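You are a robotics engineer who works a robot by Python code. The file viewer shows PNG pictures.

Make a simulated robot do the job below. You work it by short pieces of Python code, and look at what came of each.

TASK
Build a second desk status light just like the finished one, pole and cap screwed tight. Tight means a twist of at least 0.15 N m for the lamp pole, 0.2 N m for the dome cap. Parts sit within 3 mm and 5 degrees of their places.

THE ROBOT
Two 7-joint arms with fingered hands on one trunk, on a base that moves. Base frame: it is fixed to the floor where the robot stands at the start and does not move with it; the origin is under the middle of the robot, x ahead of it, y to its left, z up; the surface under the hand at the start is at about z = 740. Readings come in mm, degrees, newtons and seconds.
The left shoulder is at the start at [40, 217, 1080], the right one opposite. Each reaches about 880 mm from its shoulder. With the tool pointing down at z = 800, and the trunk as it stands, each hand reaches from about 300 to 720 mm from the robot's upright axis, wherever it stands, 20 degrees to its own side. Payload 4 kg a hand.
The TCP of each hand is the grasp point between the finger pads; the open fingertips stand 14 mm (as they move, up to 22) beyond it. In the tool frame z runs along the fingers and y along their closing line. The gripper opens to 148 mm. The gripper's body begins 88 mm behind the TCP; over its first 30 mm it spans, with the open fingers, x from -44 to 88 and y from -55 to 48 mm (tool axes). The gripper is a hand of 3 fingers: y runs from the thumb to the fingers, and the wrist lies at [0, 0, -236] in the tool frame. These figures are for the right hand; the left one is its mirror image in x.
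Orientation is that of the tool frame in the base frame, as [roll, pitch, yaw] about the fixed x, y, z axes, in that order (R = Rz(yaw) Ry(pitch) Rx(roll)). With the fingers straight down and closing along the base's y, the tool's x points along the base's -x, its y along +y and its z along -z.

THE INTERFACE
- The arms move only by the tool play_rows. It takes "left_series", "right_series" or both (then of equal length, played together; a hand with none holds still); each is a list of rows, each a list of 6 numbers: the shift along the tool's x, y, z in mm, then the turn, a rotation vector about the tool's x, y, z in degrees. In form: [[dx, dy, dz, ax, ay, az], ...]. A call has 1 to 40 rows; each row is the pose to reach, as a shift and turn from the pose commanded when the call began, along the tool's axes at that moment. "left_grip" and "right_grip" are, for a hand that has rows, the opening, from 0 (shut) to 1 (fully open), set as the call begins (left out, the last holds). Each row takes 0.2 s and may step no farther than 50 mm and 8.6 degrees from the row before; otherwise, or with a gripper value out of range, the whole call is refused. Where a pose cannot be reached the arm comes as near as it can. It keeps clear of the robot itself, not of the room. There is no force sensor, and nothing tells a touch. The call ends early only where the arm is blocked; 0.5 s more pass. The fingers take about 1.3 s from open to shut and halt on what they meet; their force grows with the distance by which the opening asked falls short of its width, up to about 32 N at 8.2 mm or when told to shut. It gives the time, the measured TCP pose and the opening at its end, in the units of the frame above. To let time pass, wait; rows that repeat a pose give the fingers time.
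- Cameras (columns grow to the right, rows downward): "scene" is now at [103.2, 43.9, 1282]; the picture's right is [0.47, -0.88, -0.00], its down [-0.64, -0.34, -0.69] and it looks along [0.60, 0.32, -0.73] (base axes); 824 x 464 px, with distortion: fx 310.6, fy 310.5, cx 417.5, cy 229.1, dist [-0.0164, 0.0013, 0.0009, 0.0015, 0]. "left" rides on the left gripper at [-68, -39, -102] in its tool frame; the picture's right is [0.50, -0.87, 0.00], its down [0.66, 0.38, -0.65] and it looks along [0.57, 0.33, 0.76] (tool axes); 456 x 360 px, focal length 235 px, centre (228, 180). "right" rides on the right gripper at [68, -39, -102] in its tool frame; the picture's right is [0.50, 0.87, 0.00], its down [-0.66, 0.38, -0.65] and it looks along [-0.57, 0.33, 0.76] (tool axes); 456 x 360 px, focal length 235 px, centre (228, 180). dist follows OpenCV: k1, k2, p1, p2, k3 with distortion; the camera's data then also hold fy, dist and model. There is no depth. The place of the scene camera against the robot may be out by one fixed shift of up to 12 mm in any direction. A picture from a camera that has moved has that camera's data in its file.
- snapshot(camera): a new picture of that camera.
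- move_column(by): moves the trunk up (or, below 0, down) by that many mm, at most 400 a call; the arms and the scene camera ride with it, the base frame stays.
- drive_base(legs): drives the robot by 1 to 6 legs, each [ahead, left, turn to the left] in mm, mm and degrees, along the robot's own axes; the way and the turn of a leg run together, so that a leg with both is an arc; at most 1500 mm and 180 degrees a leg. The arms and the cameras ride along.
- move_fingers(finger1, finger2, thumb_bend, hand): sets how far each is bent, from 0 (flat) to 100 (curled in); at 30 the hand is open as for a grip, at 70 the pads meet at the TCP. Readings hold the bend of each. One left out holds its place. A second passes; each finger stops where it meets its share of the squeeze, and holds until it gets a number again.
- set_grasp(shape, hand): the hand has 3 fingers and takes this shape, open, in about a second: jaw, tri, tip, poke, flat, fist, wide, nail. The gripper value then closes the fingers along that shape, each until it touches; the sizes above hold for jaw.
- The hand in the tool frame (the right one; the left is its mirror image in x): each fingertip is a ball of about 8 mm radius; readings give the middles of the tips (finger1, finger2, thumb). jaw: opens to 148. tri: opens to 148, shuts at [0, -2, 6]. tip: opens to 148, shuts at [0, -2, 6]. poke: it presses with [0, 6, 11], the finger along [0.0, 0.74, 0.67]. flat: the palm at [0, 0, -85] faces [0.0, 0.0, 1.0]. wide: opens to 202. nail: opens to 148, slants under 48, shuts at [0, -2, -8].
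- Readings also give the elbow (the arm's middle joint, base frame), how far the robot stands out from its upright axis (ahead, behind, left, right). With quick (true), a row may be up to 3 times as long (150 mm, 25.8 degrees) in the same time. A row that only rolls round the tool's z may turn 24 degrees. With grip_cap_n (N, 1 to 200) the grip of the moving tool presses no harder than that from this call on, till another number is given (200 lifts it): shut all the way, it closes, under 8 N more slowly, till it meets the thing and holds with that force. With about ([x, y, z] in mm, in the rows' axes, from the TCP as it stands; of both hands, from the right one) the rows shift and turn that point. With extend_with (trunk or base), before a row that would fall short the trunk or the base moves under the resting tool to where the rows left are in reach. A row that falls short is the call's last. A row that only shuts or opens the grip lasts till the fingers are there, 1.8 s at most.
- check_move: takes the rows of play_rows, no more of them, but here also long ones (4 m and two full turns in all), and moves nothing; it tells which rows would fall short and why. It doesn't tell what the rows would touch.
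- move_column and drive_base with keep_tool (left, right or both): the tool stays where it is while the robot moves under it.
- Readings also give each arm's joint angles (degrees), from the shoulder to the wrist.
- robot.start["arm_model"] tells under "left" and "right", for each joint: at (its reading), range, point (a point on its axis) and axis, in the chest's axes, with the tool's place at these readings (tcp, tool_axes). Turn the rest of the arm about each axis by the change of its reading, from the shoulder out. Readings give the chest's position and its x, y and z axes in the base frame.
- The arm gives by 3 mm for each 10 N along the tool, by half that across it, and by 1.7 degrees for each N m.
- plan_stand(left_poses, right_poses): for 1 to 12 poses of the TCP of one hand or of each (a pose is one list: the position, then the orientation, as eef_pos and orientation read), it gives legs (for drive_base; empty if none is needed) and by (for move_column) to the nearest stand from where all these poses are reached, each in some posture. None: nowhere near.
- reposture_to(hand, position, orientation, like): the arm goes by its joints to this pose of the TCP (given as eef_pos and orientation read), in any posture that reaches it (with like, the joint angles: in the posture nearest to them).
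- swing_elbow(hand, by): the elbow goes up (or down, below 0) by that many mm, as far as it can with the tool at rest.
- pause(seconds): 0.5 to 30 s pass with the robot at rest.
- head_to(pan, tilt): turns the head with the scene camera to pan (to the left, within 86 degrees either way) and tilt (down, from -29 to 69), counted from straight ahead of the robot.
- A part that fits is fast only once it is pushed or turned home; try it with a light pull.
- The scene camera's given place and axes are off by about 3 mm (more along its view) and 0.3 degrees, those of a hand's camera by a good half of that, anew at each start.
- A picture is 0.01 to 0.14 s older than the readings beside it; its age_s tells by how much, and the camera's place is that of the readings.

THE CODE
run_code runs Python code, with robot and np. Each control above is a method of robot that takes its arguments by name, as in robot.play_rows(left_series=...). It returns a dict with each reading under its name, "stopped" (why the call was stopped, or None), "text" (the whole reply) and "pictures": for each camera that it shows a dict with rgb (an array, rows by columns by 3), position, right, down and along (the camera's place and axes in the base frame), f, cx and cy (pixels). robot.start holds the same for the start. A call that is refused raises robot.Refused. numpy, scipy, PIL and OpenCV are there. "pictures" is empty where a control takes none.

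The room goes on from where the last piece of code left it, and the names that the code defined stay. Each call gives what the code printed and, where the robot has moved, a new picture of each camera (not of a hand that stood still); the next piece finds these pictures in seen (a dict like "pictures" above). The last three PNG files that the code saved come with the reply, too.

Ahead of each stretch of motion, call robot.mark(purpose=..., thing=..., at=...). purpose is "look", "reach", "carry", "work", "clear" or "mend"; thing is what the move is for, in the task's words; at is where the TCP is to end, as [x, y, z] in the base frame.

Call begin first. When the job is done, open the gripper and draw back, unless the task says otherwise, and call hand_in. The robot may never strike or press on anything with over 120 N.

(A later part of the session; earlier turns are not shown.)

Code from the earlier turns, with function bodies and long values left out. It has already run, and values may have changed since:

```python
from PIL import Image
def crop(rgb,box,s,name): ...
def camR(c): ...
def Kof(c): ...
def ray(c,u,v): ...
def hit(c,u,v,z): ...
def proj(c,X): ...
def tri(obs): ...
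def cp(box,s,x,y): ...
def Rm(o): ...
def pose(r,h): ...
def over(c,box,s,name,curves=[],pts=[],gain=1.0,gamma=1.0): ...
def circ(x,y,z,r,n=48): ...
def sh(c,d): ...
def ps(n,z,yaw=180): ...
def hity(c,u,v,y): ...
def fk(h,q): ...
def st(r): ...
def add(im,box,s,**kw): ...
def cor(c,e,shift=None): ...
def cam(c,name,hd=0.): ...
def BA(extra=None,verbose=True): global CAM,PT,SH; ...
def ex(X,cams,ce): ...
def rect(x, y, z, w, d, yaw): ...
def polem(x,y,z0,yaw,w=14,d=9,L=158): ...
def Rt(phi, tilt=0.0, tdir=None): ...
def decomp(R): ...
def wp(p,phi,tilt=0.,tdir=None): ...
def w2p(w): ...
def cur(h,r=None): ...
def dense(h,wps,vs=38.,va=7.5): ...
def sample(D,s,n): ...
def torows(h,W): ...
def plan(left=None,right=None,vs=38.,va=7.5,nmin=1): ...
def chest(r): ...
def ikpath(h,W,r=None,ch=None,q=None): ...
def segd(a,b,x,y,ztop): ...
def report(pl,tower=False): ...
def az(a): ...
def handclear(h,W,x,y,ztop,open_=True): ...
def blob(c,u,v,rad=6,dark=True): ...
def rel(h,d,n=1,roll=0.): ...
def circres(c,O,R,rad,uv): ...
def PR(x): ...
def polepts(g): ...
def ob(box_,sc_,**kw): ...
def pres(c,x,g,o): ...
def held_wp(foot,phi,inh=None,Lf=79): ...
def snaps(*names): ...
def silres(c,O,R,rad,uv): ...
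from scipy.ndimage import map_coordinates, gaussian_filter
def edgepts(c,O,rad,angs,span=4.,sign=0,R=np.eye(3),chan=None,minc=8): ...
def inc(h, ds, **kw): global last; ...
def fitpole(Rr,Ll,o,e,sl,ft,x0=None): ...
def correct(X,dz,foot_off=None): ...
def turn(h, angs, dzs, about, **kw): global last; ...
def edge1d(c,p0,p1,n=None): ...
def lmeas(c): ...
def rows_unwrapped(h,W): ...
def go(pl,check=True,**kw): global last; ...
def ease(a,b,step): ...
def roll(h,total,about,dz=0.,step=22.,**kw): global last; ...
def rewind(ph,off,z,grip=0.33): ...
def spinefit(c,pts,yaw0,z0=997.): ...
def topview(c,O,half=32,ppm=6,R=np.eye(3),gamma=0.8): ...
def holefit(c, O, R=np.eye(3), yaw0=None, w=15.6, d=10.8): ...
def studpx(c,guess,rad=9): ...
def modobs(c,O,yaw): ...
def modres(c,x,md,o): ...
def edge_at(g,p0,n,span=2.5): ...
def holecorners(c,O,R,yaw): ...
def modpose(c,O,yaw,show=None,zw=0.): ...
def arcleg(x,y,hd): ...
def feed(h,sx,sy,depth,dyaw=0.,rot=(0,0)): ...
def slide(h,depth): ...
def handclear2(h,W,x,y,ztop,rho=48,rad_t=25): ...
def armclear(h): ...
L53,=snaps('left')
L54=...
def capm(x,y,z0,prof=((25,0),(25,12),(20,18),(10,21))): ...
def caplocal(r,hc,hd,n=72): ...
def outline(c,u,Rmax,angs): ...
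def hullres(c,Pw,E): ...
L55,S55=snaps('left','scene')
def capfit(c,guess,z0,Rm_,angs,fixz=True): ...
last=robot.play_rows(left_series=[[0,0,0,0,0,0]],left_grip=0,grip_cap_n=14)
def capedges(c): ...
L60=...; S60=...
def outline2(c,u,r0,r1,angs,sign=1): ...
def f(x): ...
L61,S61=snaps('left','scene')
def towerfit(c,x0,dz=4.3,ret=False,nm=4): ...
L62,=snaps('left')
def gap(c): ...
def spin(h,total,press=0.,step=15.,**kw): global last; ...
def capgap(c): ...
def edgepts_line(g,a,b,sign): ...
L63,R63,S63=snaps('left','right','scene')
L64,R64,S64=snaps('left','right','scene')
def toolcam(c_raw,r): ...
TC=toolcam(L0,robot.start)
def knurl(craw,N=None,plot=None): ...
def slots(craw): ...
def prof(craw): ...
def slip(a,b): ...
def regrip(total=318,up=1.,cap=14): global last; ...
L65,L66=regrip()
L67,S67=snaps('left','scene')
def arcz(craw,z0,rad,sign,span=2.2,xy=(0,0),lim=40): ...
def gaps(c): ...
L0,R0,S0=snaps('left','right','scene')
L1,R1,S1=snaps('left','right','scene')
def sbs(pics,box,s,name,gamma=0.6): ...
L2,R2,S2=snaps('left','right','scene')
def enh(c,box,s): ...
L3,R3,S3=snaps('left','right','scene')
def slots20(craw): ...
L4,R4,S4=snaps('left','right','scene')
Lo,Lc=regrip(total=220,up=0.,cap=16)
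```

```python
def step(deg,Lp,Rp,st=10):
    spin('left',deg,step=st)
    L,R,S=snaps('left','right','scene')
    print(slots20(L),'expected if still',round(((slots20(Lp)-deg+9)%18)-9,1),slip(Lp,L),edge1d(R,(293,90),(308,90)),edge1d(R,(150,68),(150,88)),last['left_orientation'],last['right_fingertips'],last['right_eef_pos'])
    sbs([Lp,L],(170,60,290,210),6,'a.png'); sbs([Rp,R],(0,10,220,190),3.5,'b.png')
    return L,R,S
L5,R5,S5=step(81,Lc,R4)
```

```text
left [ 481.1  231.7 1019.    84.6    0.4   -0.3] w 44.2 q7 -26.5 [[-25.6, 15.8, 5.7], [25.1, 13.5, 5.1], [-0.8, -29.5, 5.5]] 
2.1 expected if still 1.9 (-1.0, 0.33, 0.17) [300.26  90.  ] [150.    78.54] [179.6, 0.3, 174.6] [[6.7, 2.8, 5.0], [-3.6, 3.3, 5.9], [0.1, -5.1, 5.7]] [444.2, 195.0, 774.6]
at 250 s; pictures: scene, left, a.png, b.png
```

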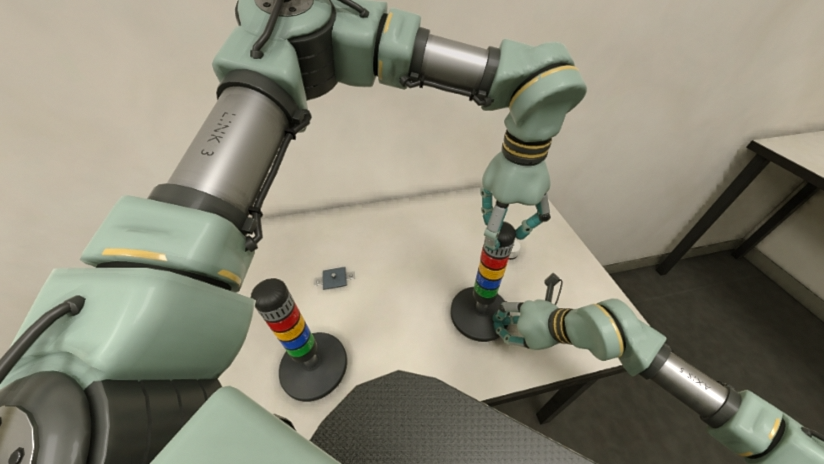

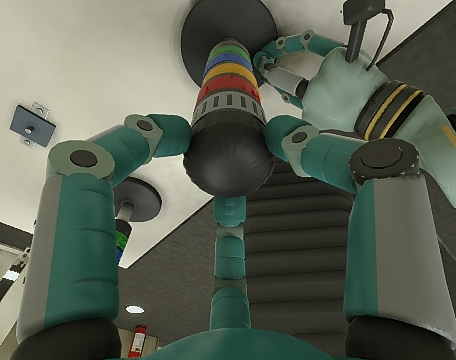

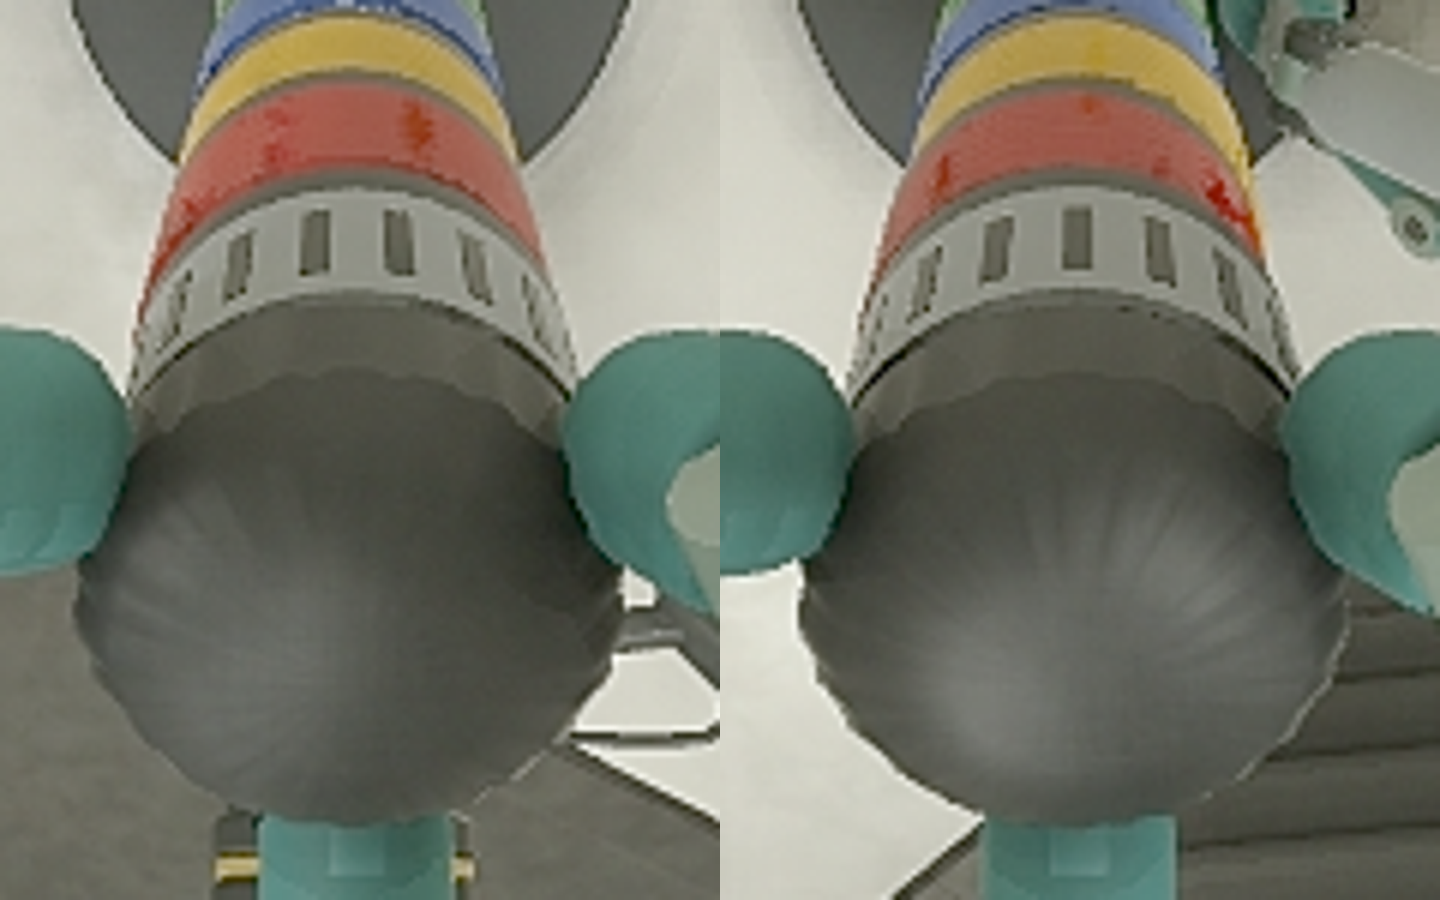

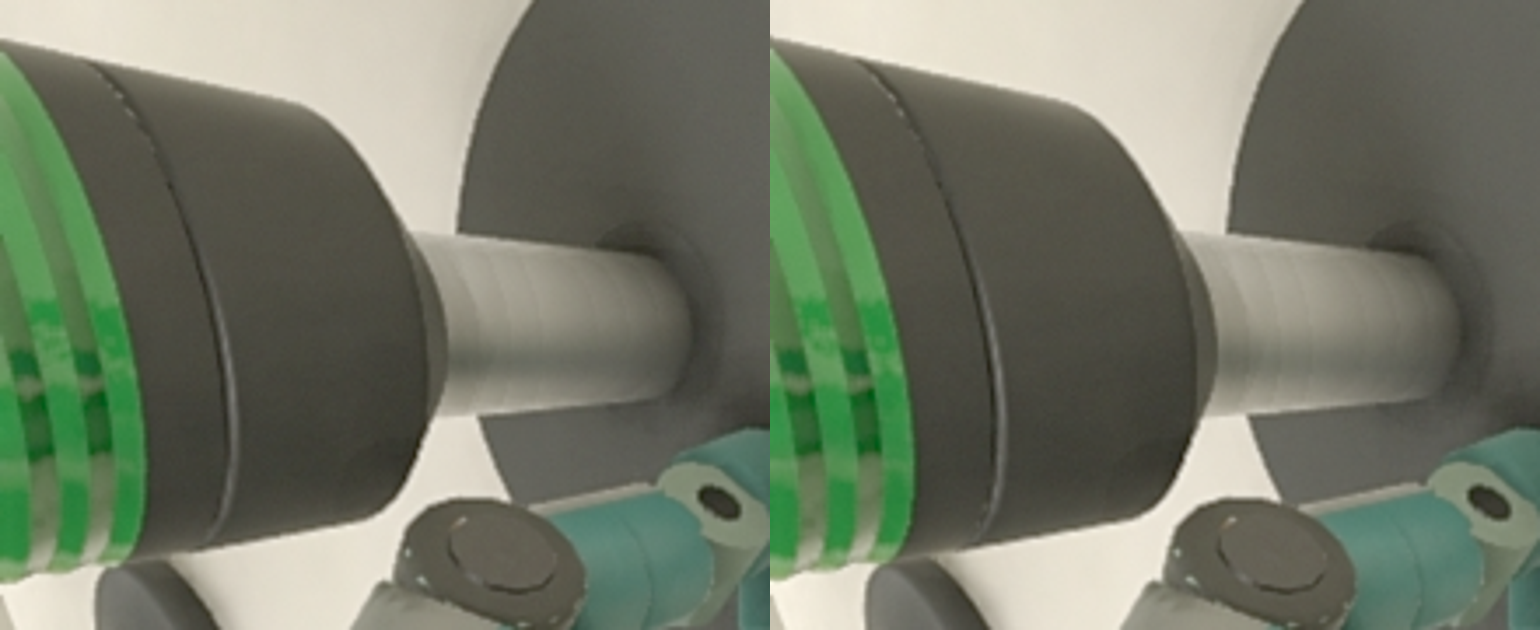

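```python
L6,R6,S6=step(68,L5,R5)
```

```text
left [ 481.2  232.4 1017.8   16.3   -0.2   -0.2] w 44.2 q7 -94.3 [[-25.6, 15.8, 5.7], [25.8, 15.2, 4.6], [-0.8, -29.5, 5.5]] 
4.3 expected if still 6.1 (7.0, 0.56, 0.2) [300.37  90.  ] [150.    78.61] [179.9, 0.2, 106.3] [[6.7, 2.8, 5.0], [-3.6, 3.3, 5.9], [0.1, -5.1, 5.7]] [444.3, 195.0, 774.6]
at 252 s; pictures: scene, left, a.png, b.png
```

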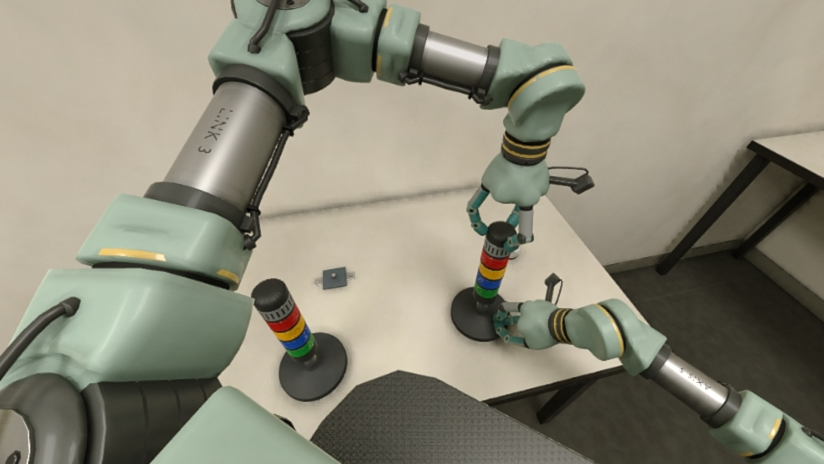

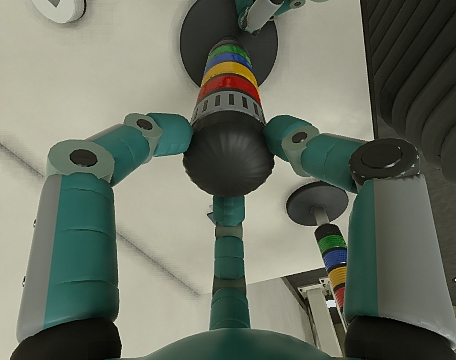

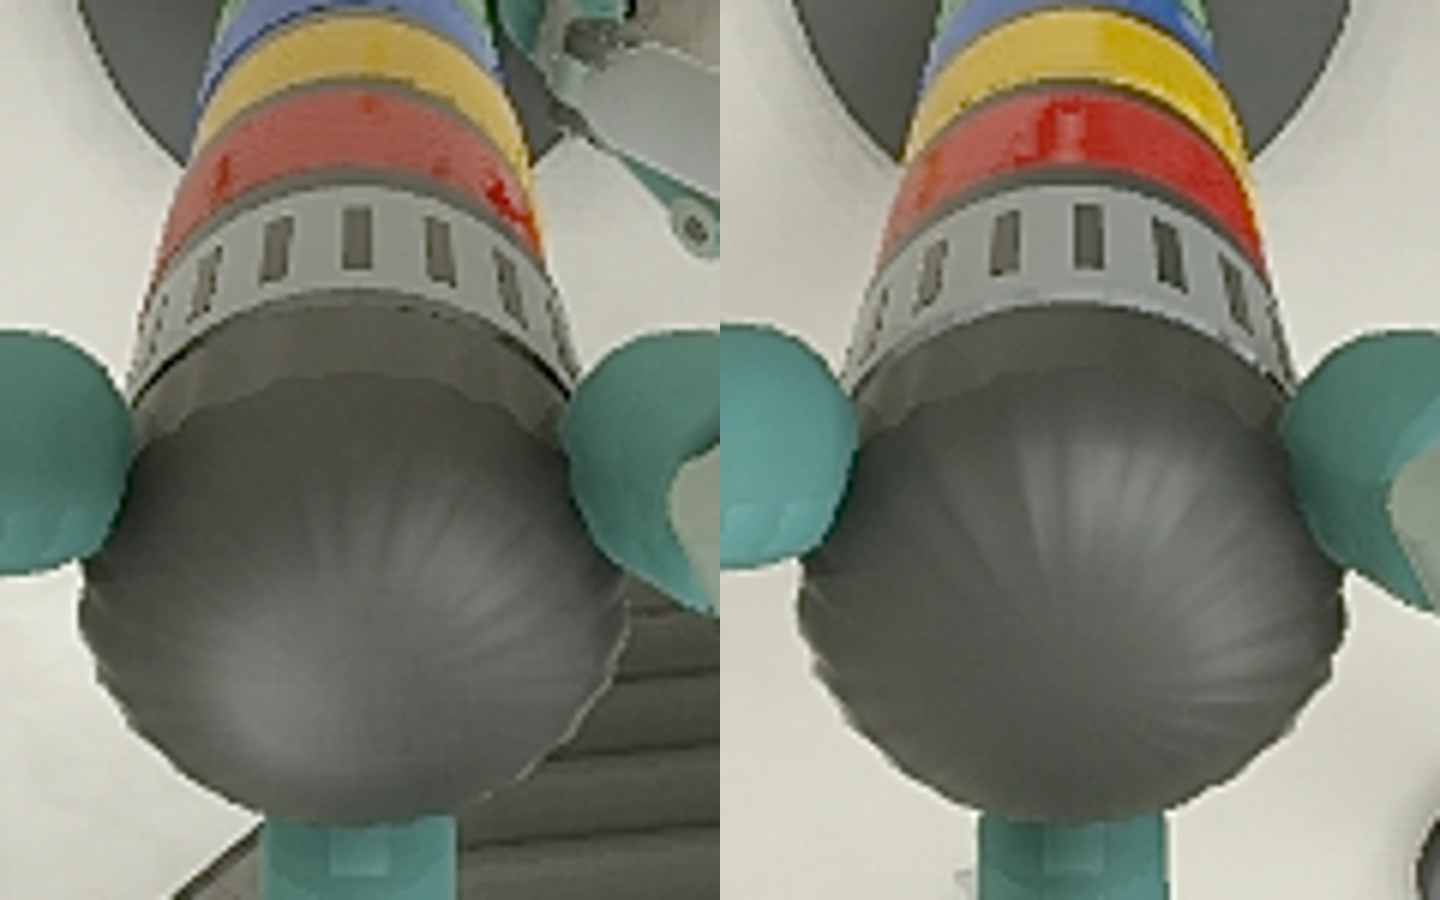

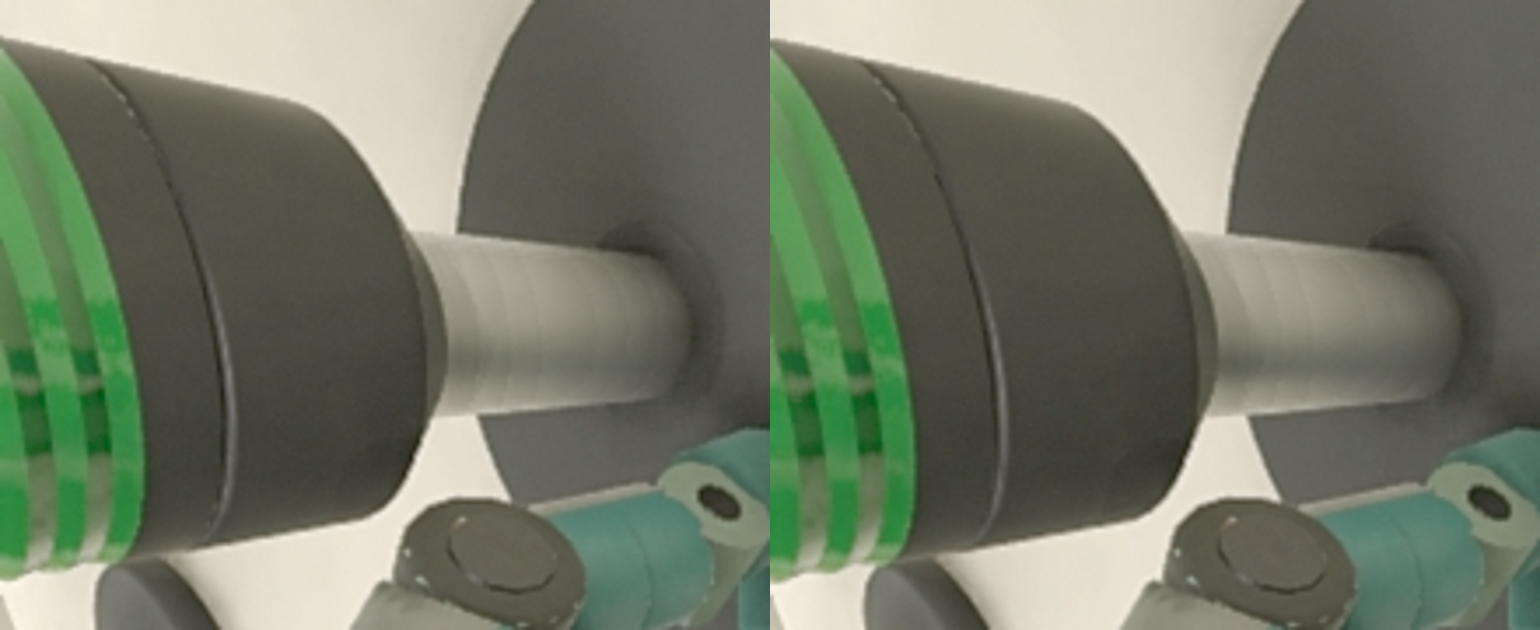

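```python
L7,R7,S7=step(70,L6,R6)
sbs([L4,L7],(170,60,290,210),6,'c.png')
```

```text
left [ 481.8  232.2 1017.8  -53.5    0.2    0.1] w 44.2 q7 -164.6 [[-25.9, 14.3, 5.2], [24.8, 13.9, 5.2], [-0.8, -29.5, 5.5]] 
6.6 expected if still 6.3 (0.0, 0.78, 0.78) [300.33  90.  ] [150.    78.63] [-179.8, 0.0, 36.5] [[6.7, 2.8, 5.0], [-3.6, 3.3, 5.9], [0.1, -5.1, 5.7]] [444.3, 195.0, 774.6]
at 254 s; pictures: scene, left, a.png, b.png, c.png
```

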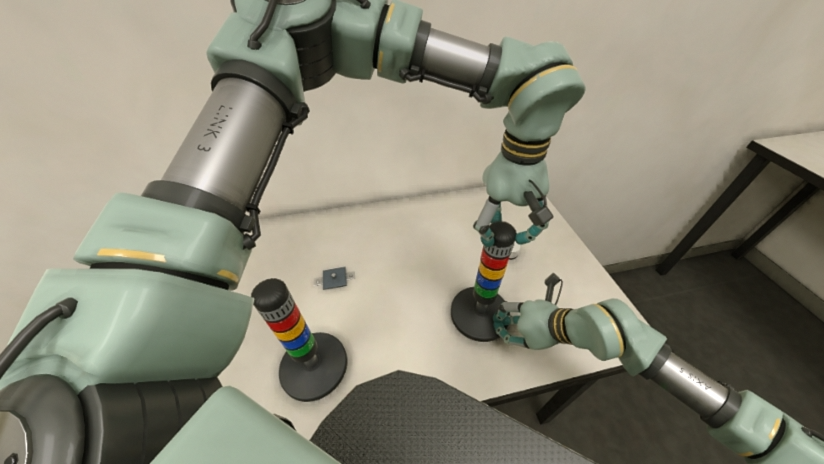

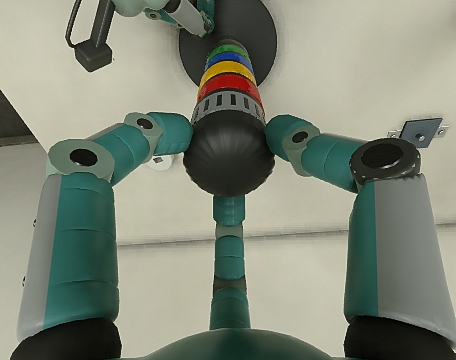

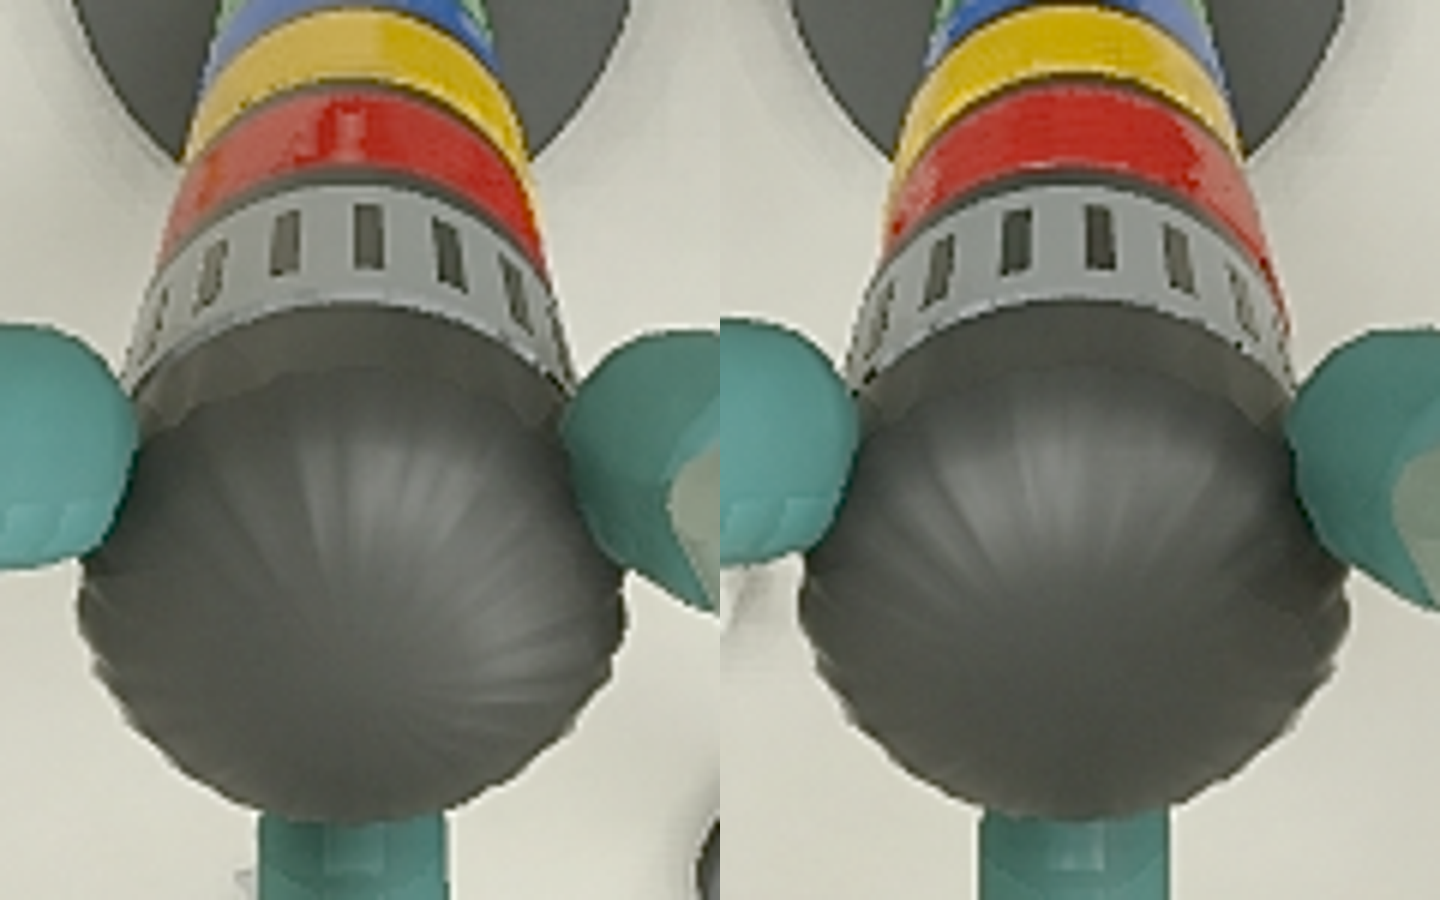

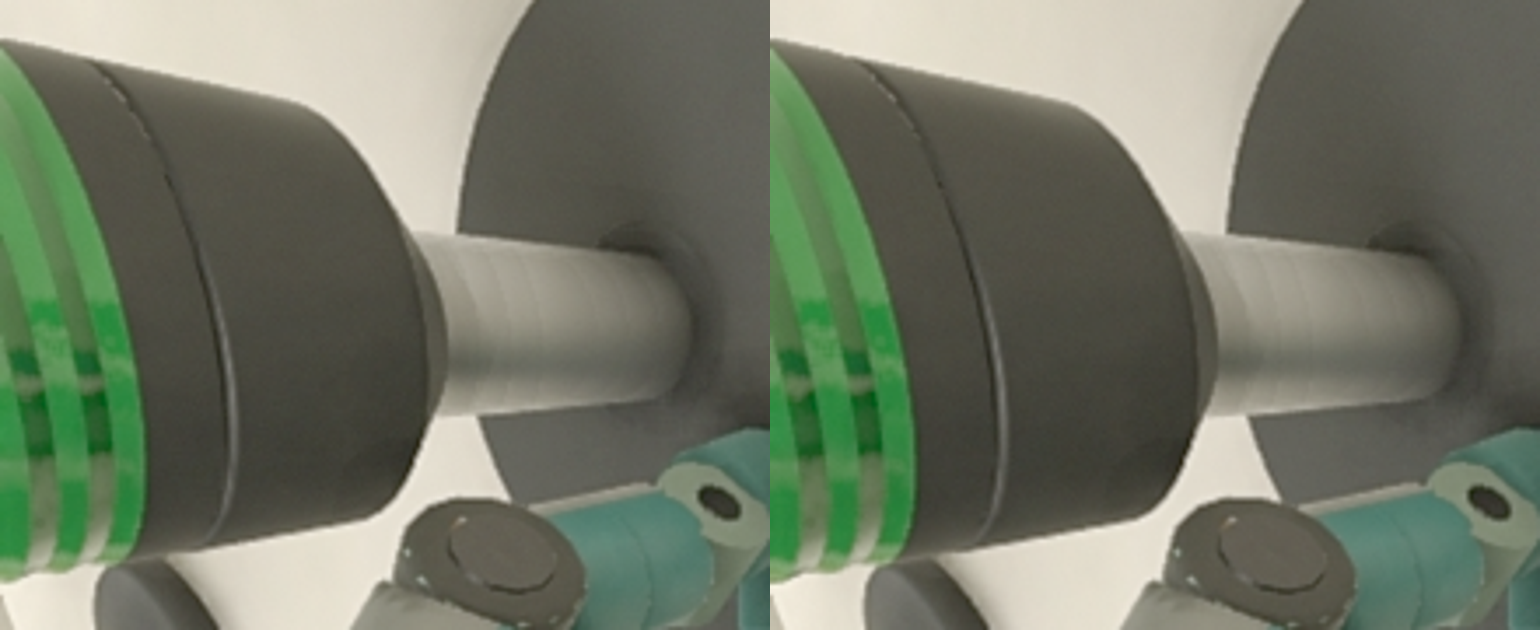

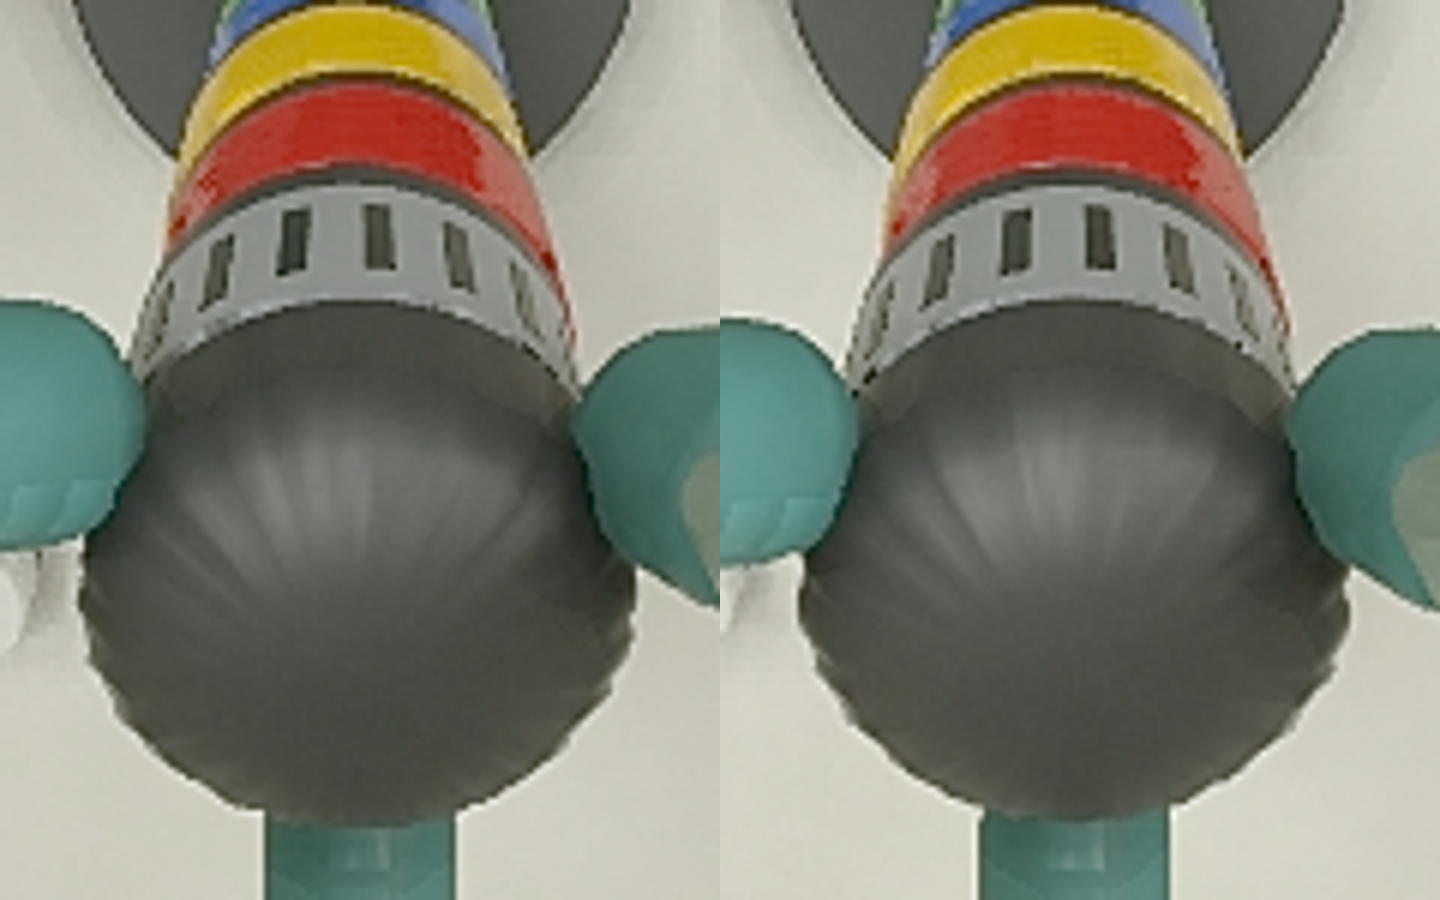

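```python
def meas(L):
    gb=np.mean([edge1d(L,(x,88),(x,93))[1] for x in (222,226,230,234,238)])
    cl=np.mean([edge1d(L,(x,106),(x,114))[1] for x in (222,226,230,234,238)])
    dl=edge1d(L,(200,192),(208,182)); dr=edge1d(L,(258,192),(250,182))
    return round(gb,2),round(cl,2),round(cl-gb,2),dl,dr
for n,L,a in (('L0',L0,517),('L1',L1,533),('L2',L2,549),('L3',L3,569),('L4',L4,637),('Lc',Lc,637),('L5',L5,718),('L6',L6,786),('L7',L7,856)):
    print(n,a,meas(L))
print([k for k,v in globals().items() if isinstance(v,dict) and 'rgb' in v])
```

```text
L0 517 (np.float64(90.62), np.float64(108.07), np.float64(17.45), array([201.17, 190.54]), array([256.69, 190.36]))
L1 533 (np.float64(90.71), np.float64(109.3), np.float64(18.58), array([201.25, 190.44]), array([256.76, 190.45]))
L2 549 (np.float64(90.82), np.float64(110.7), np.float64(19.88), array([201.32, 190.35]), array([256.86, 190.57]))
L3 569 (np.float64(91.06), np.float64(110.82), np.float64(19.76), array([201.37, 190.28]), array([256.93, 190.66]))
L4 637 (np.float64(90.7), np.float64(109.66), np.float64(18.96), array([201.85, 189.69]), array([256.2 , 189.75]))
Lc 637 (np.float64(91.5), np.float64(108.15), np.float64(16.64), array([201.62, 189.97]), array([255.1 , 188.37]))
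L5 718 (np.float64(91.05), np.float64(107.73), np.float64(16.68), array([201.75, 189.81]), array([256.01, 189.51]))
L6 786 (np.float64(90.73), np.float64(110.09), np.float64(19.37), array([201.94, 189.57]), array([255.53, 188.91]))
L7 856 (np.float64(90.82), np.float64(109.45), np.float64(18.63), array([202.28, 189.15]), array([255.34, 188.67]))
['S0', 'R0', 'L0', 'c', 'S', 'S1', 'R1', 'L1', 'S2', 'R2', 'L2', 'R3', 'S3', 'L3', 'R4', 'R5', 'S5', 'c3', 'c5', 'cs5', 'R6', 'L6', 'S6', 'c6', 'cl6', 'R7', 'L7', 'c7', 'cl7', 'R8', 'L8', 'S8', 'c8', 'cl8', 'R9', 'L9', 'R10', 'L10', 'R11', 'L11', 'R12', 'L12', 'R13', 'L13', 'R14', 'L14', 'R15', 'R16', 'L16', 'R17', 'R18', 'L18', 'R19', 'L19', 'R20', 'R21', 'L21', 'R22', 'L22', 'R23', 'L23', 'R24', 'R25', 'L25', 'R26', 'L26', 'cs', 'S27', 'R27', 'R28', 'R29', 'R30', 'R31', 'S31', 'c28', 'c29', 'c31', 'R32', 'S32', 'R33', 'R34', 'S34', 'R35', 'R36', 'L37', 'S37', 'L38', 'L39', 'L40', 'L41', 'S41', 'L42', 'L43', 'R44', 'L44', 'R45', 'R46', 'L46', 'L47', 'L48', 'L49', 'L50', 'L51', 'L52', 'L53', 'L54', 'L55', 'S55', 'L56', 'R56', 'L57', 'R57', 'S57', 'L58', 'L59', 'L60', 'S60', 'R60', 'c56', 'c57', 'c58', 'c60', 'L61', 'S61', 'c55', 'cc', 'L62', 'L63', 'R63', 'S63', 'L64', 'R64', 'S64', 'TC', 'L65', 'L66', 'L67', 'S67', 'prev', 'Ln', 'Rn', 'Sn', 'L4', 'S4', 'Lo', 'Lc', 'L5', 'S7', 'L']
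at 254 s; pictures: none, as the robot has not moved
```

```python
for n in ('L62','L63','L64','L65','L66','L67'):
    print(n,meas(globals()[n]),np.round(globals()[n]['position'],1))
sbs([L63,L64,L65,L66],(180,80,280,210),4,'a.png')
sbs([L67,L0,L5,L7],(180,80,280,210),4,'b.png')
sbs([S7],(240,265,330,365),9,'c.png')
```

```text
L62 (np.float64(88.91), np.float64(107.79), np.float64(18.88), array([203.11, 188.11]), array([255.7 , 189.12])) [ 416.3  274.3 1123.8]
L63 (np.float64(90.83), np.float64(108.1), np.float64(17.27), array([201.72, 189.84]), array([256.78, 190.48])) [ 557.6  226.4 1121.2]
L64 (np.float64(90.74), np.float64(109.61), np.float64(18.87), array([202.7 , 188.62]), array([256.27, 189.84])) [ 406.   217.6 1120.7]
L65 (np.float64(90.86), np.float64(109.96), np.float64(19.1), array([201.62, 189.97]), array([255.73, 189.16])) [ 414.7  272.4 1120.1]
L66 (np.float64(91.38), np.float64(110.68), np.float64(19.3), array([201.01, 190.74]), array([256.41, 190.01])) [ 415.4  273.6 1121. ]
L67 (np.float64(90.83), np.float64(108.15), np.float64(17.32), array([200.82, 190.97]), array([257.06, 190.82])) [ 556.7  219.9 1119.5]
at 254 s; pictures: a.png, b.png, c.png
```

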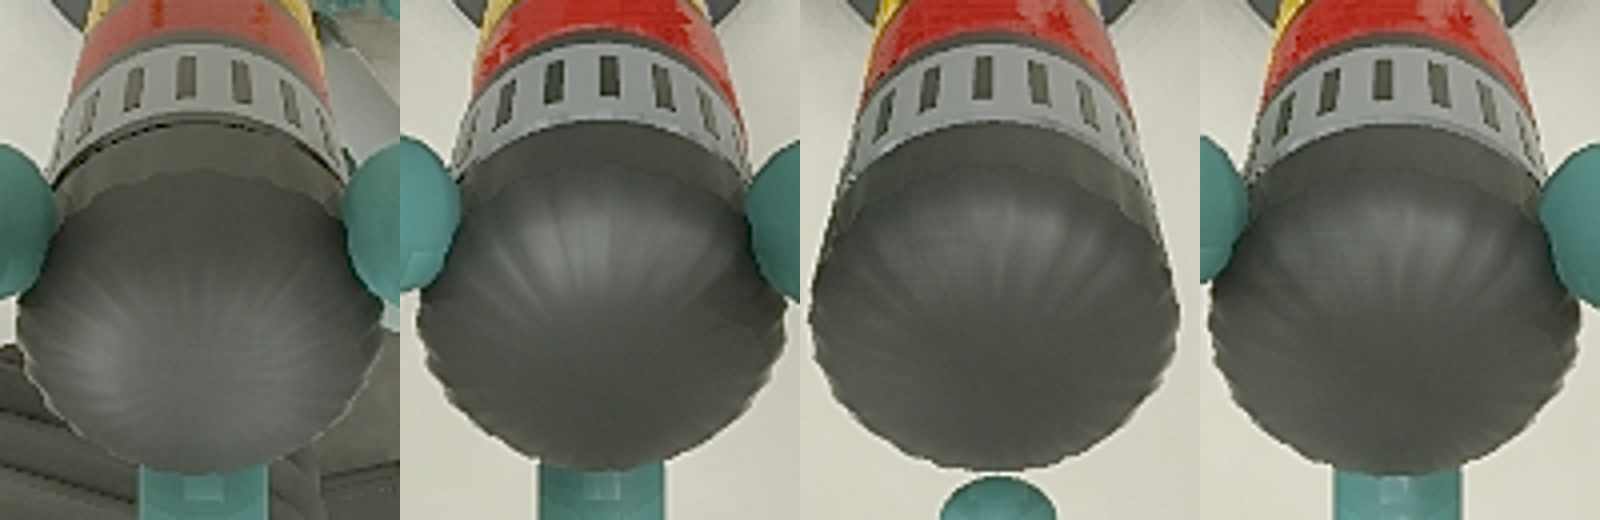

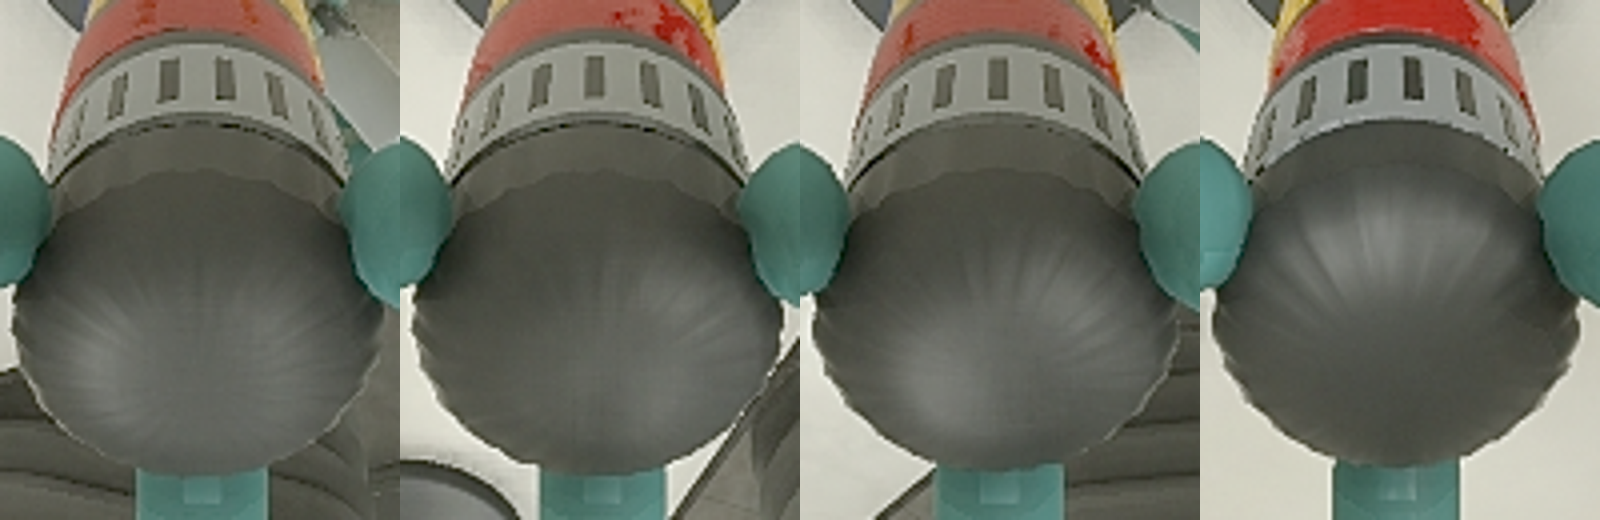

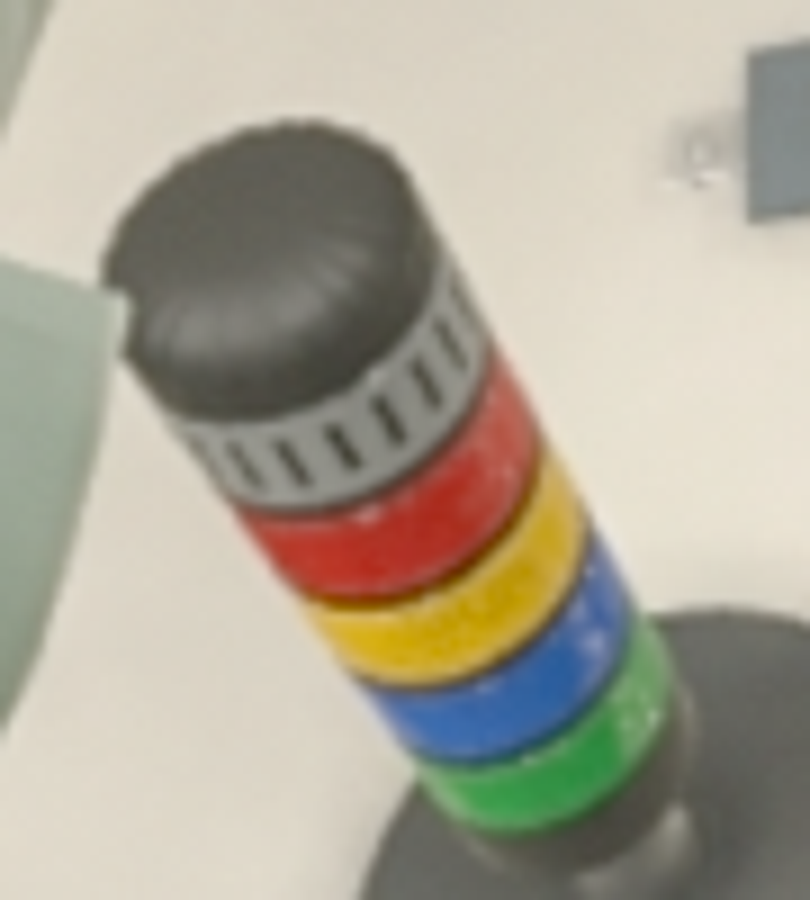

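```python
from scipy.optimize import least_squares
def unwrap(L,off=(0,0,0),a0=210,da=50,z=np.arange(-5,45,0.1),r=25):
    c=dict(TC); c['rgb']=L['rgb']; g=L['rgb'].astype(float).mean(2); a=np.radians(np.arange(a0-da,a0+da,0.4))
    A,Z=np.meshgrid(a,z); P=np.c_[r*np.cos(A).ravel()+off[0],r*np.sin(A).ravel()+off[1],Z.ravel()+off[2]]
    return map_coordinates(g,proj(c,P).T[::-1],order=3).reshape(A.shape)
seq=[('L63',157),('L64',315),('L67',472),('L0',517),('L3',569),('L4',637),('Lc',637),('L5',718),('L6',786),('L7',856)]
ims=[]
for n,a in seq:
    U=unwrap(globals()[n],da=32); U=255*np.clip(U/np.percentile(U,95),0,1)**0.7
    ims.append(U[::-1][::-1])
Image.fromarray(np.hstack(ims).astype(np.uint8)).resize((1600,1000)).save('a.png')
sbs([L63,L67,L0,L5],(195,100,262,126),6,'b.png')
```

```text
at 254 s; pictures: a.png, b.png
```

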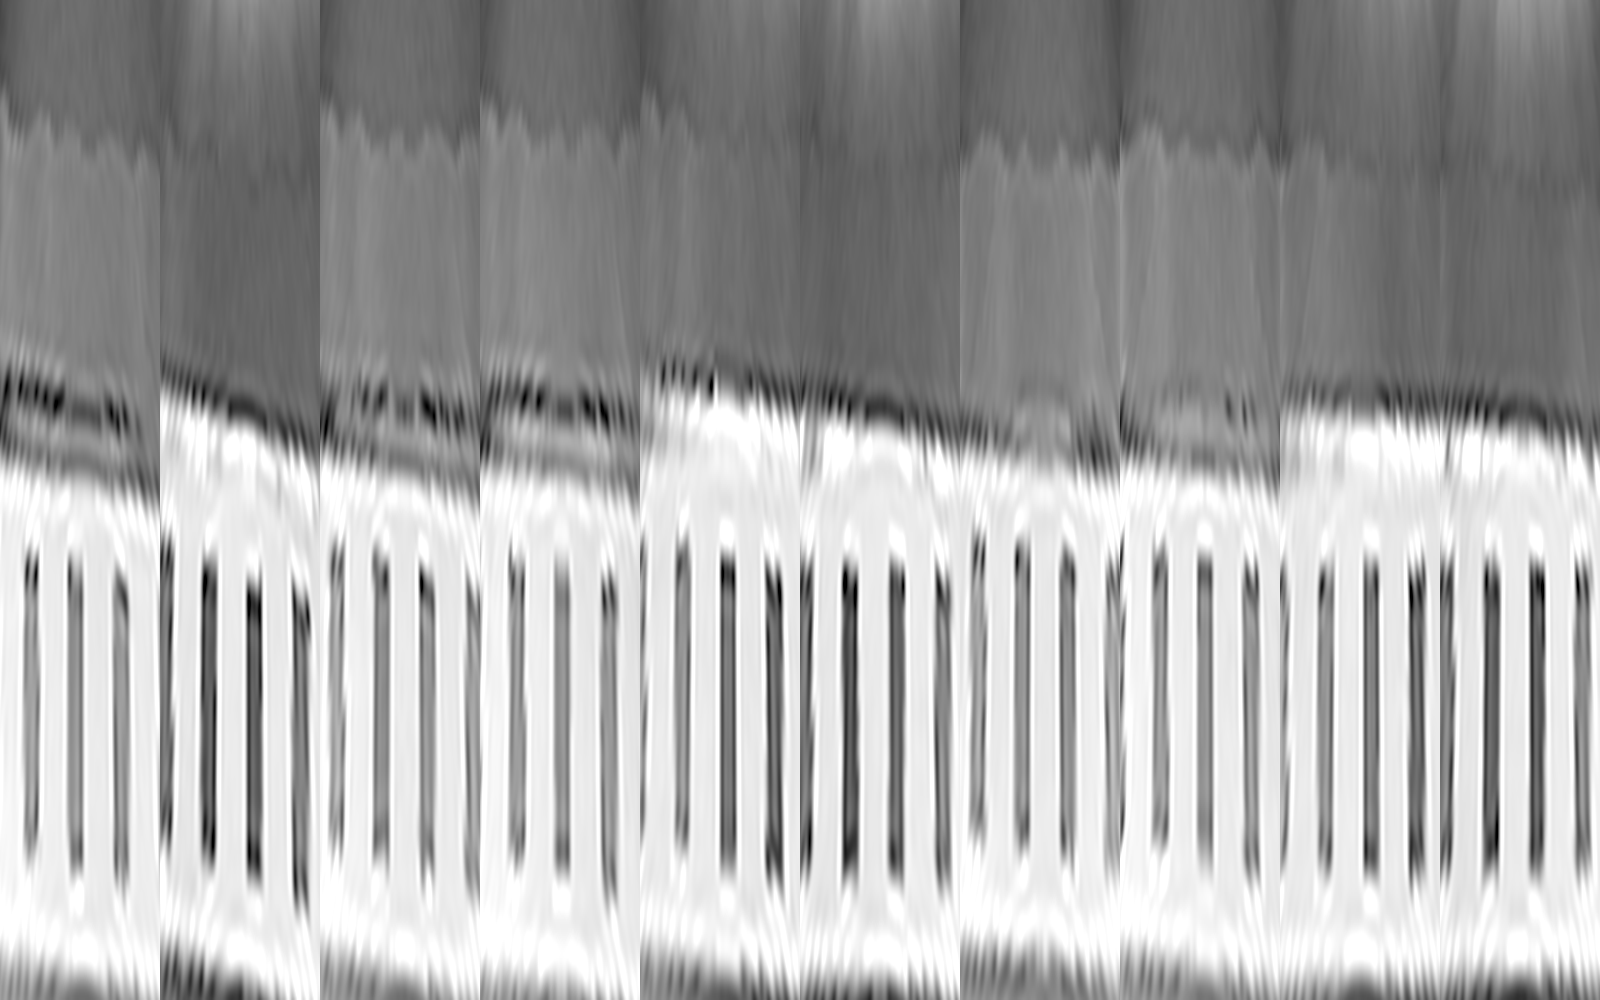

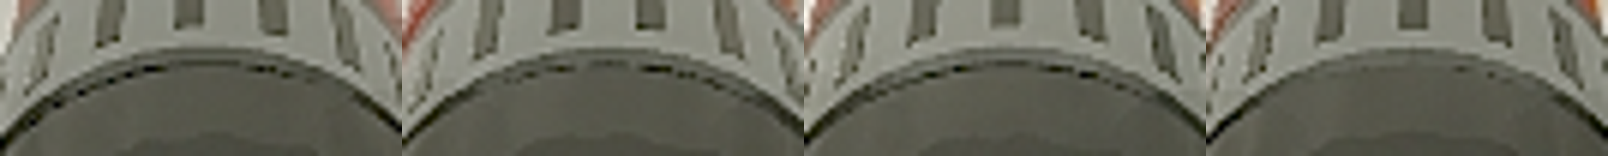

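```python
sbs([L53,L54,L55],(130,40,330,260),2.6,'a.png',gamma=0.7)
sbs([L60,L61,L62],(130,0,330,220),2.6,'b.png',gamma=0.7)
sbs([S55,S60,S61,S63],(450,170,550,300),4,'c.png',gamma=0.8)
for n in ('L53','L54','L55','L56','L57','L58','L59','L60','L61','L62','L63'): print(n,np.round(globals()[n]['position'],1))
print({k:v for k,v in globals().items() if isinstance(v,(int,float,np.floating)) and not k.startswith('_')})
```

```text
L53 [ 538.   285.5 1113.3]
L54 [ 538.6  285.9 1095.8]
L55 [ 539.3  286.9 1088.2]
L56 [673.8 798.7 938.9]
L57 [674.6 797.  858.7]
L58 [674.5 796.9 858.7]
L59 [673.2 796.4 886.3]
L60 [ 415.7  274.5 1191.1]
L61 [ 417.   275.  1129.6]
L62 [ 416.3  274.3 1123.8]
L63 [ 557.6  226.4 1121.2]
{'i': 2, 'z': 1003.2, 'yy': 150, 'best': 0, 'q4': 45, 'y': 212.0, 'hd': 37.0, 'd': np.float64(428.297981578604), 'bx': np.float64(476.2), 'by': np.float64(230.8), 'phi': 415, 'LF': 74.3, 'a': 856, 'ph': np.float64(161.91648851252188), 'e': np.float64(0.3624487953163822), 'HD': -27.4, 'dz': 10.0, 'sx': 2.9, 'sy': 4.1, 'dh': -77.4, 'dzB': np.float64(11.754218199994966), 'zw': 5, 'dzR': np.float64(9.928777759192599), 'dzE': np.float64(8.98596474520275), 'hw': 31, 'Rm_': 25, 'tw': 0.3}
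at 254 s; pictures: a.png, b.png, c.png
```

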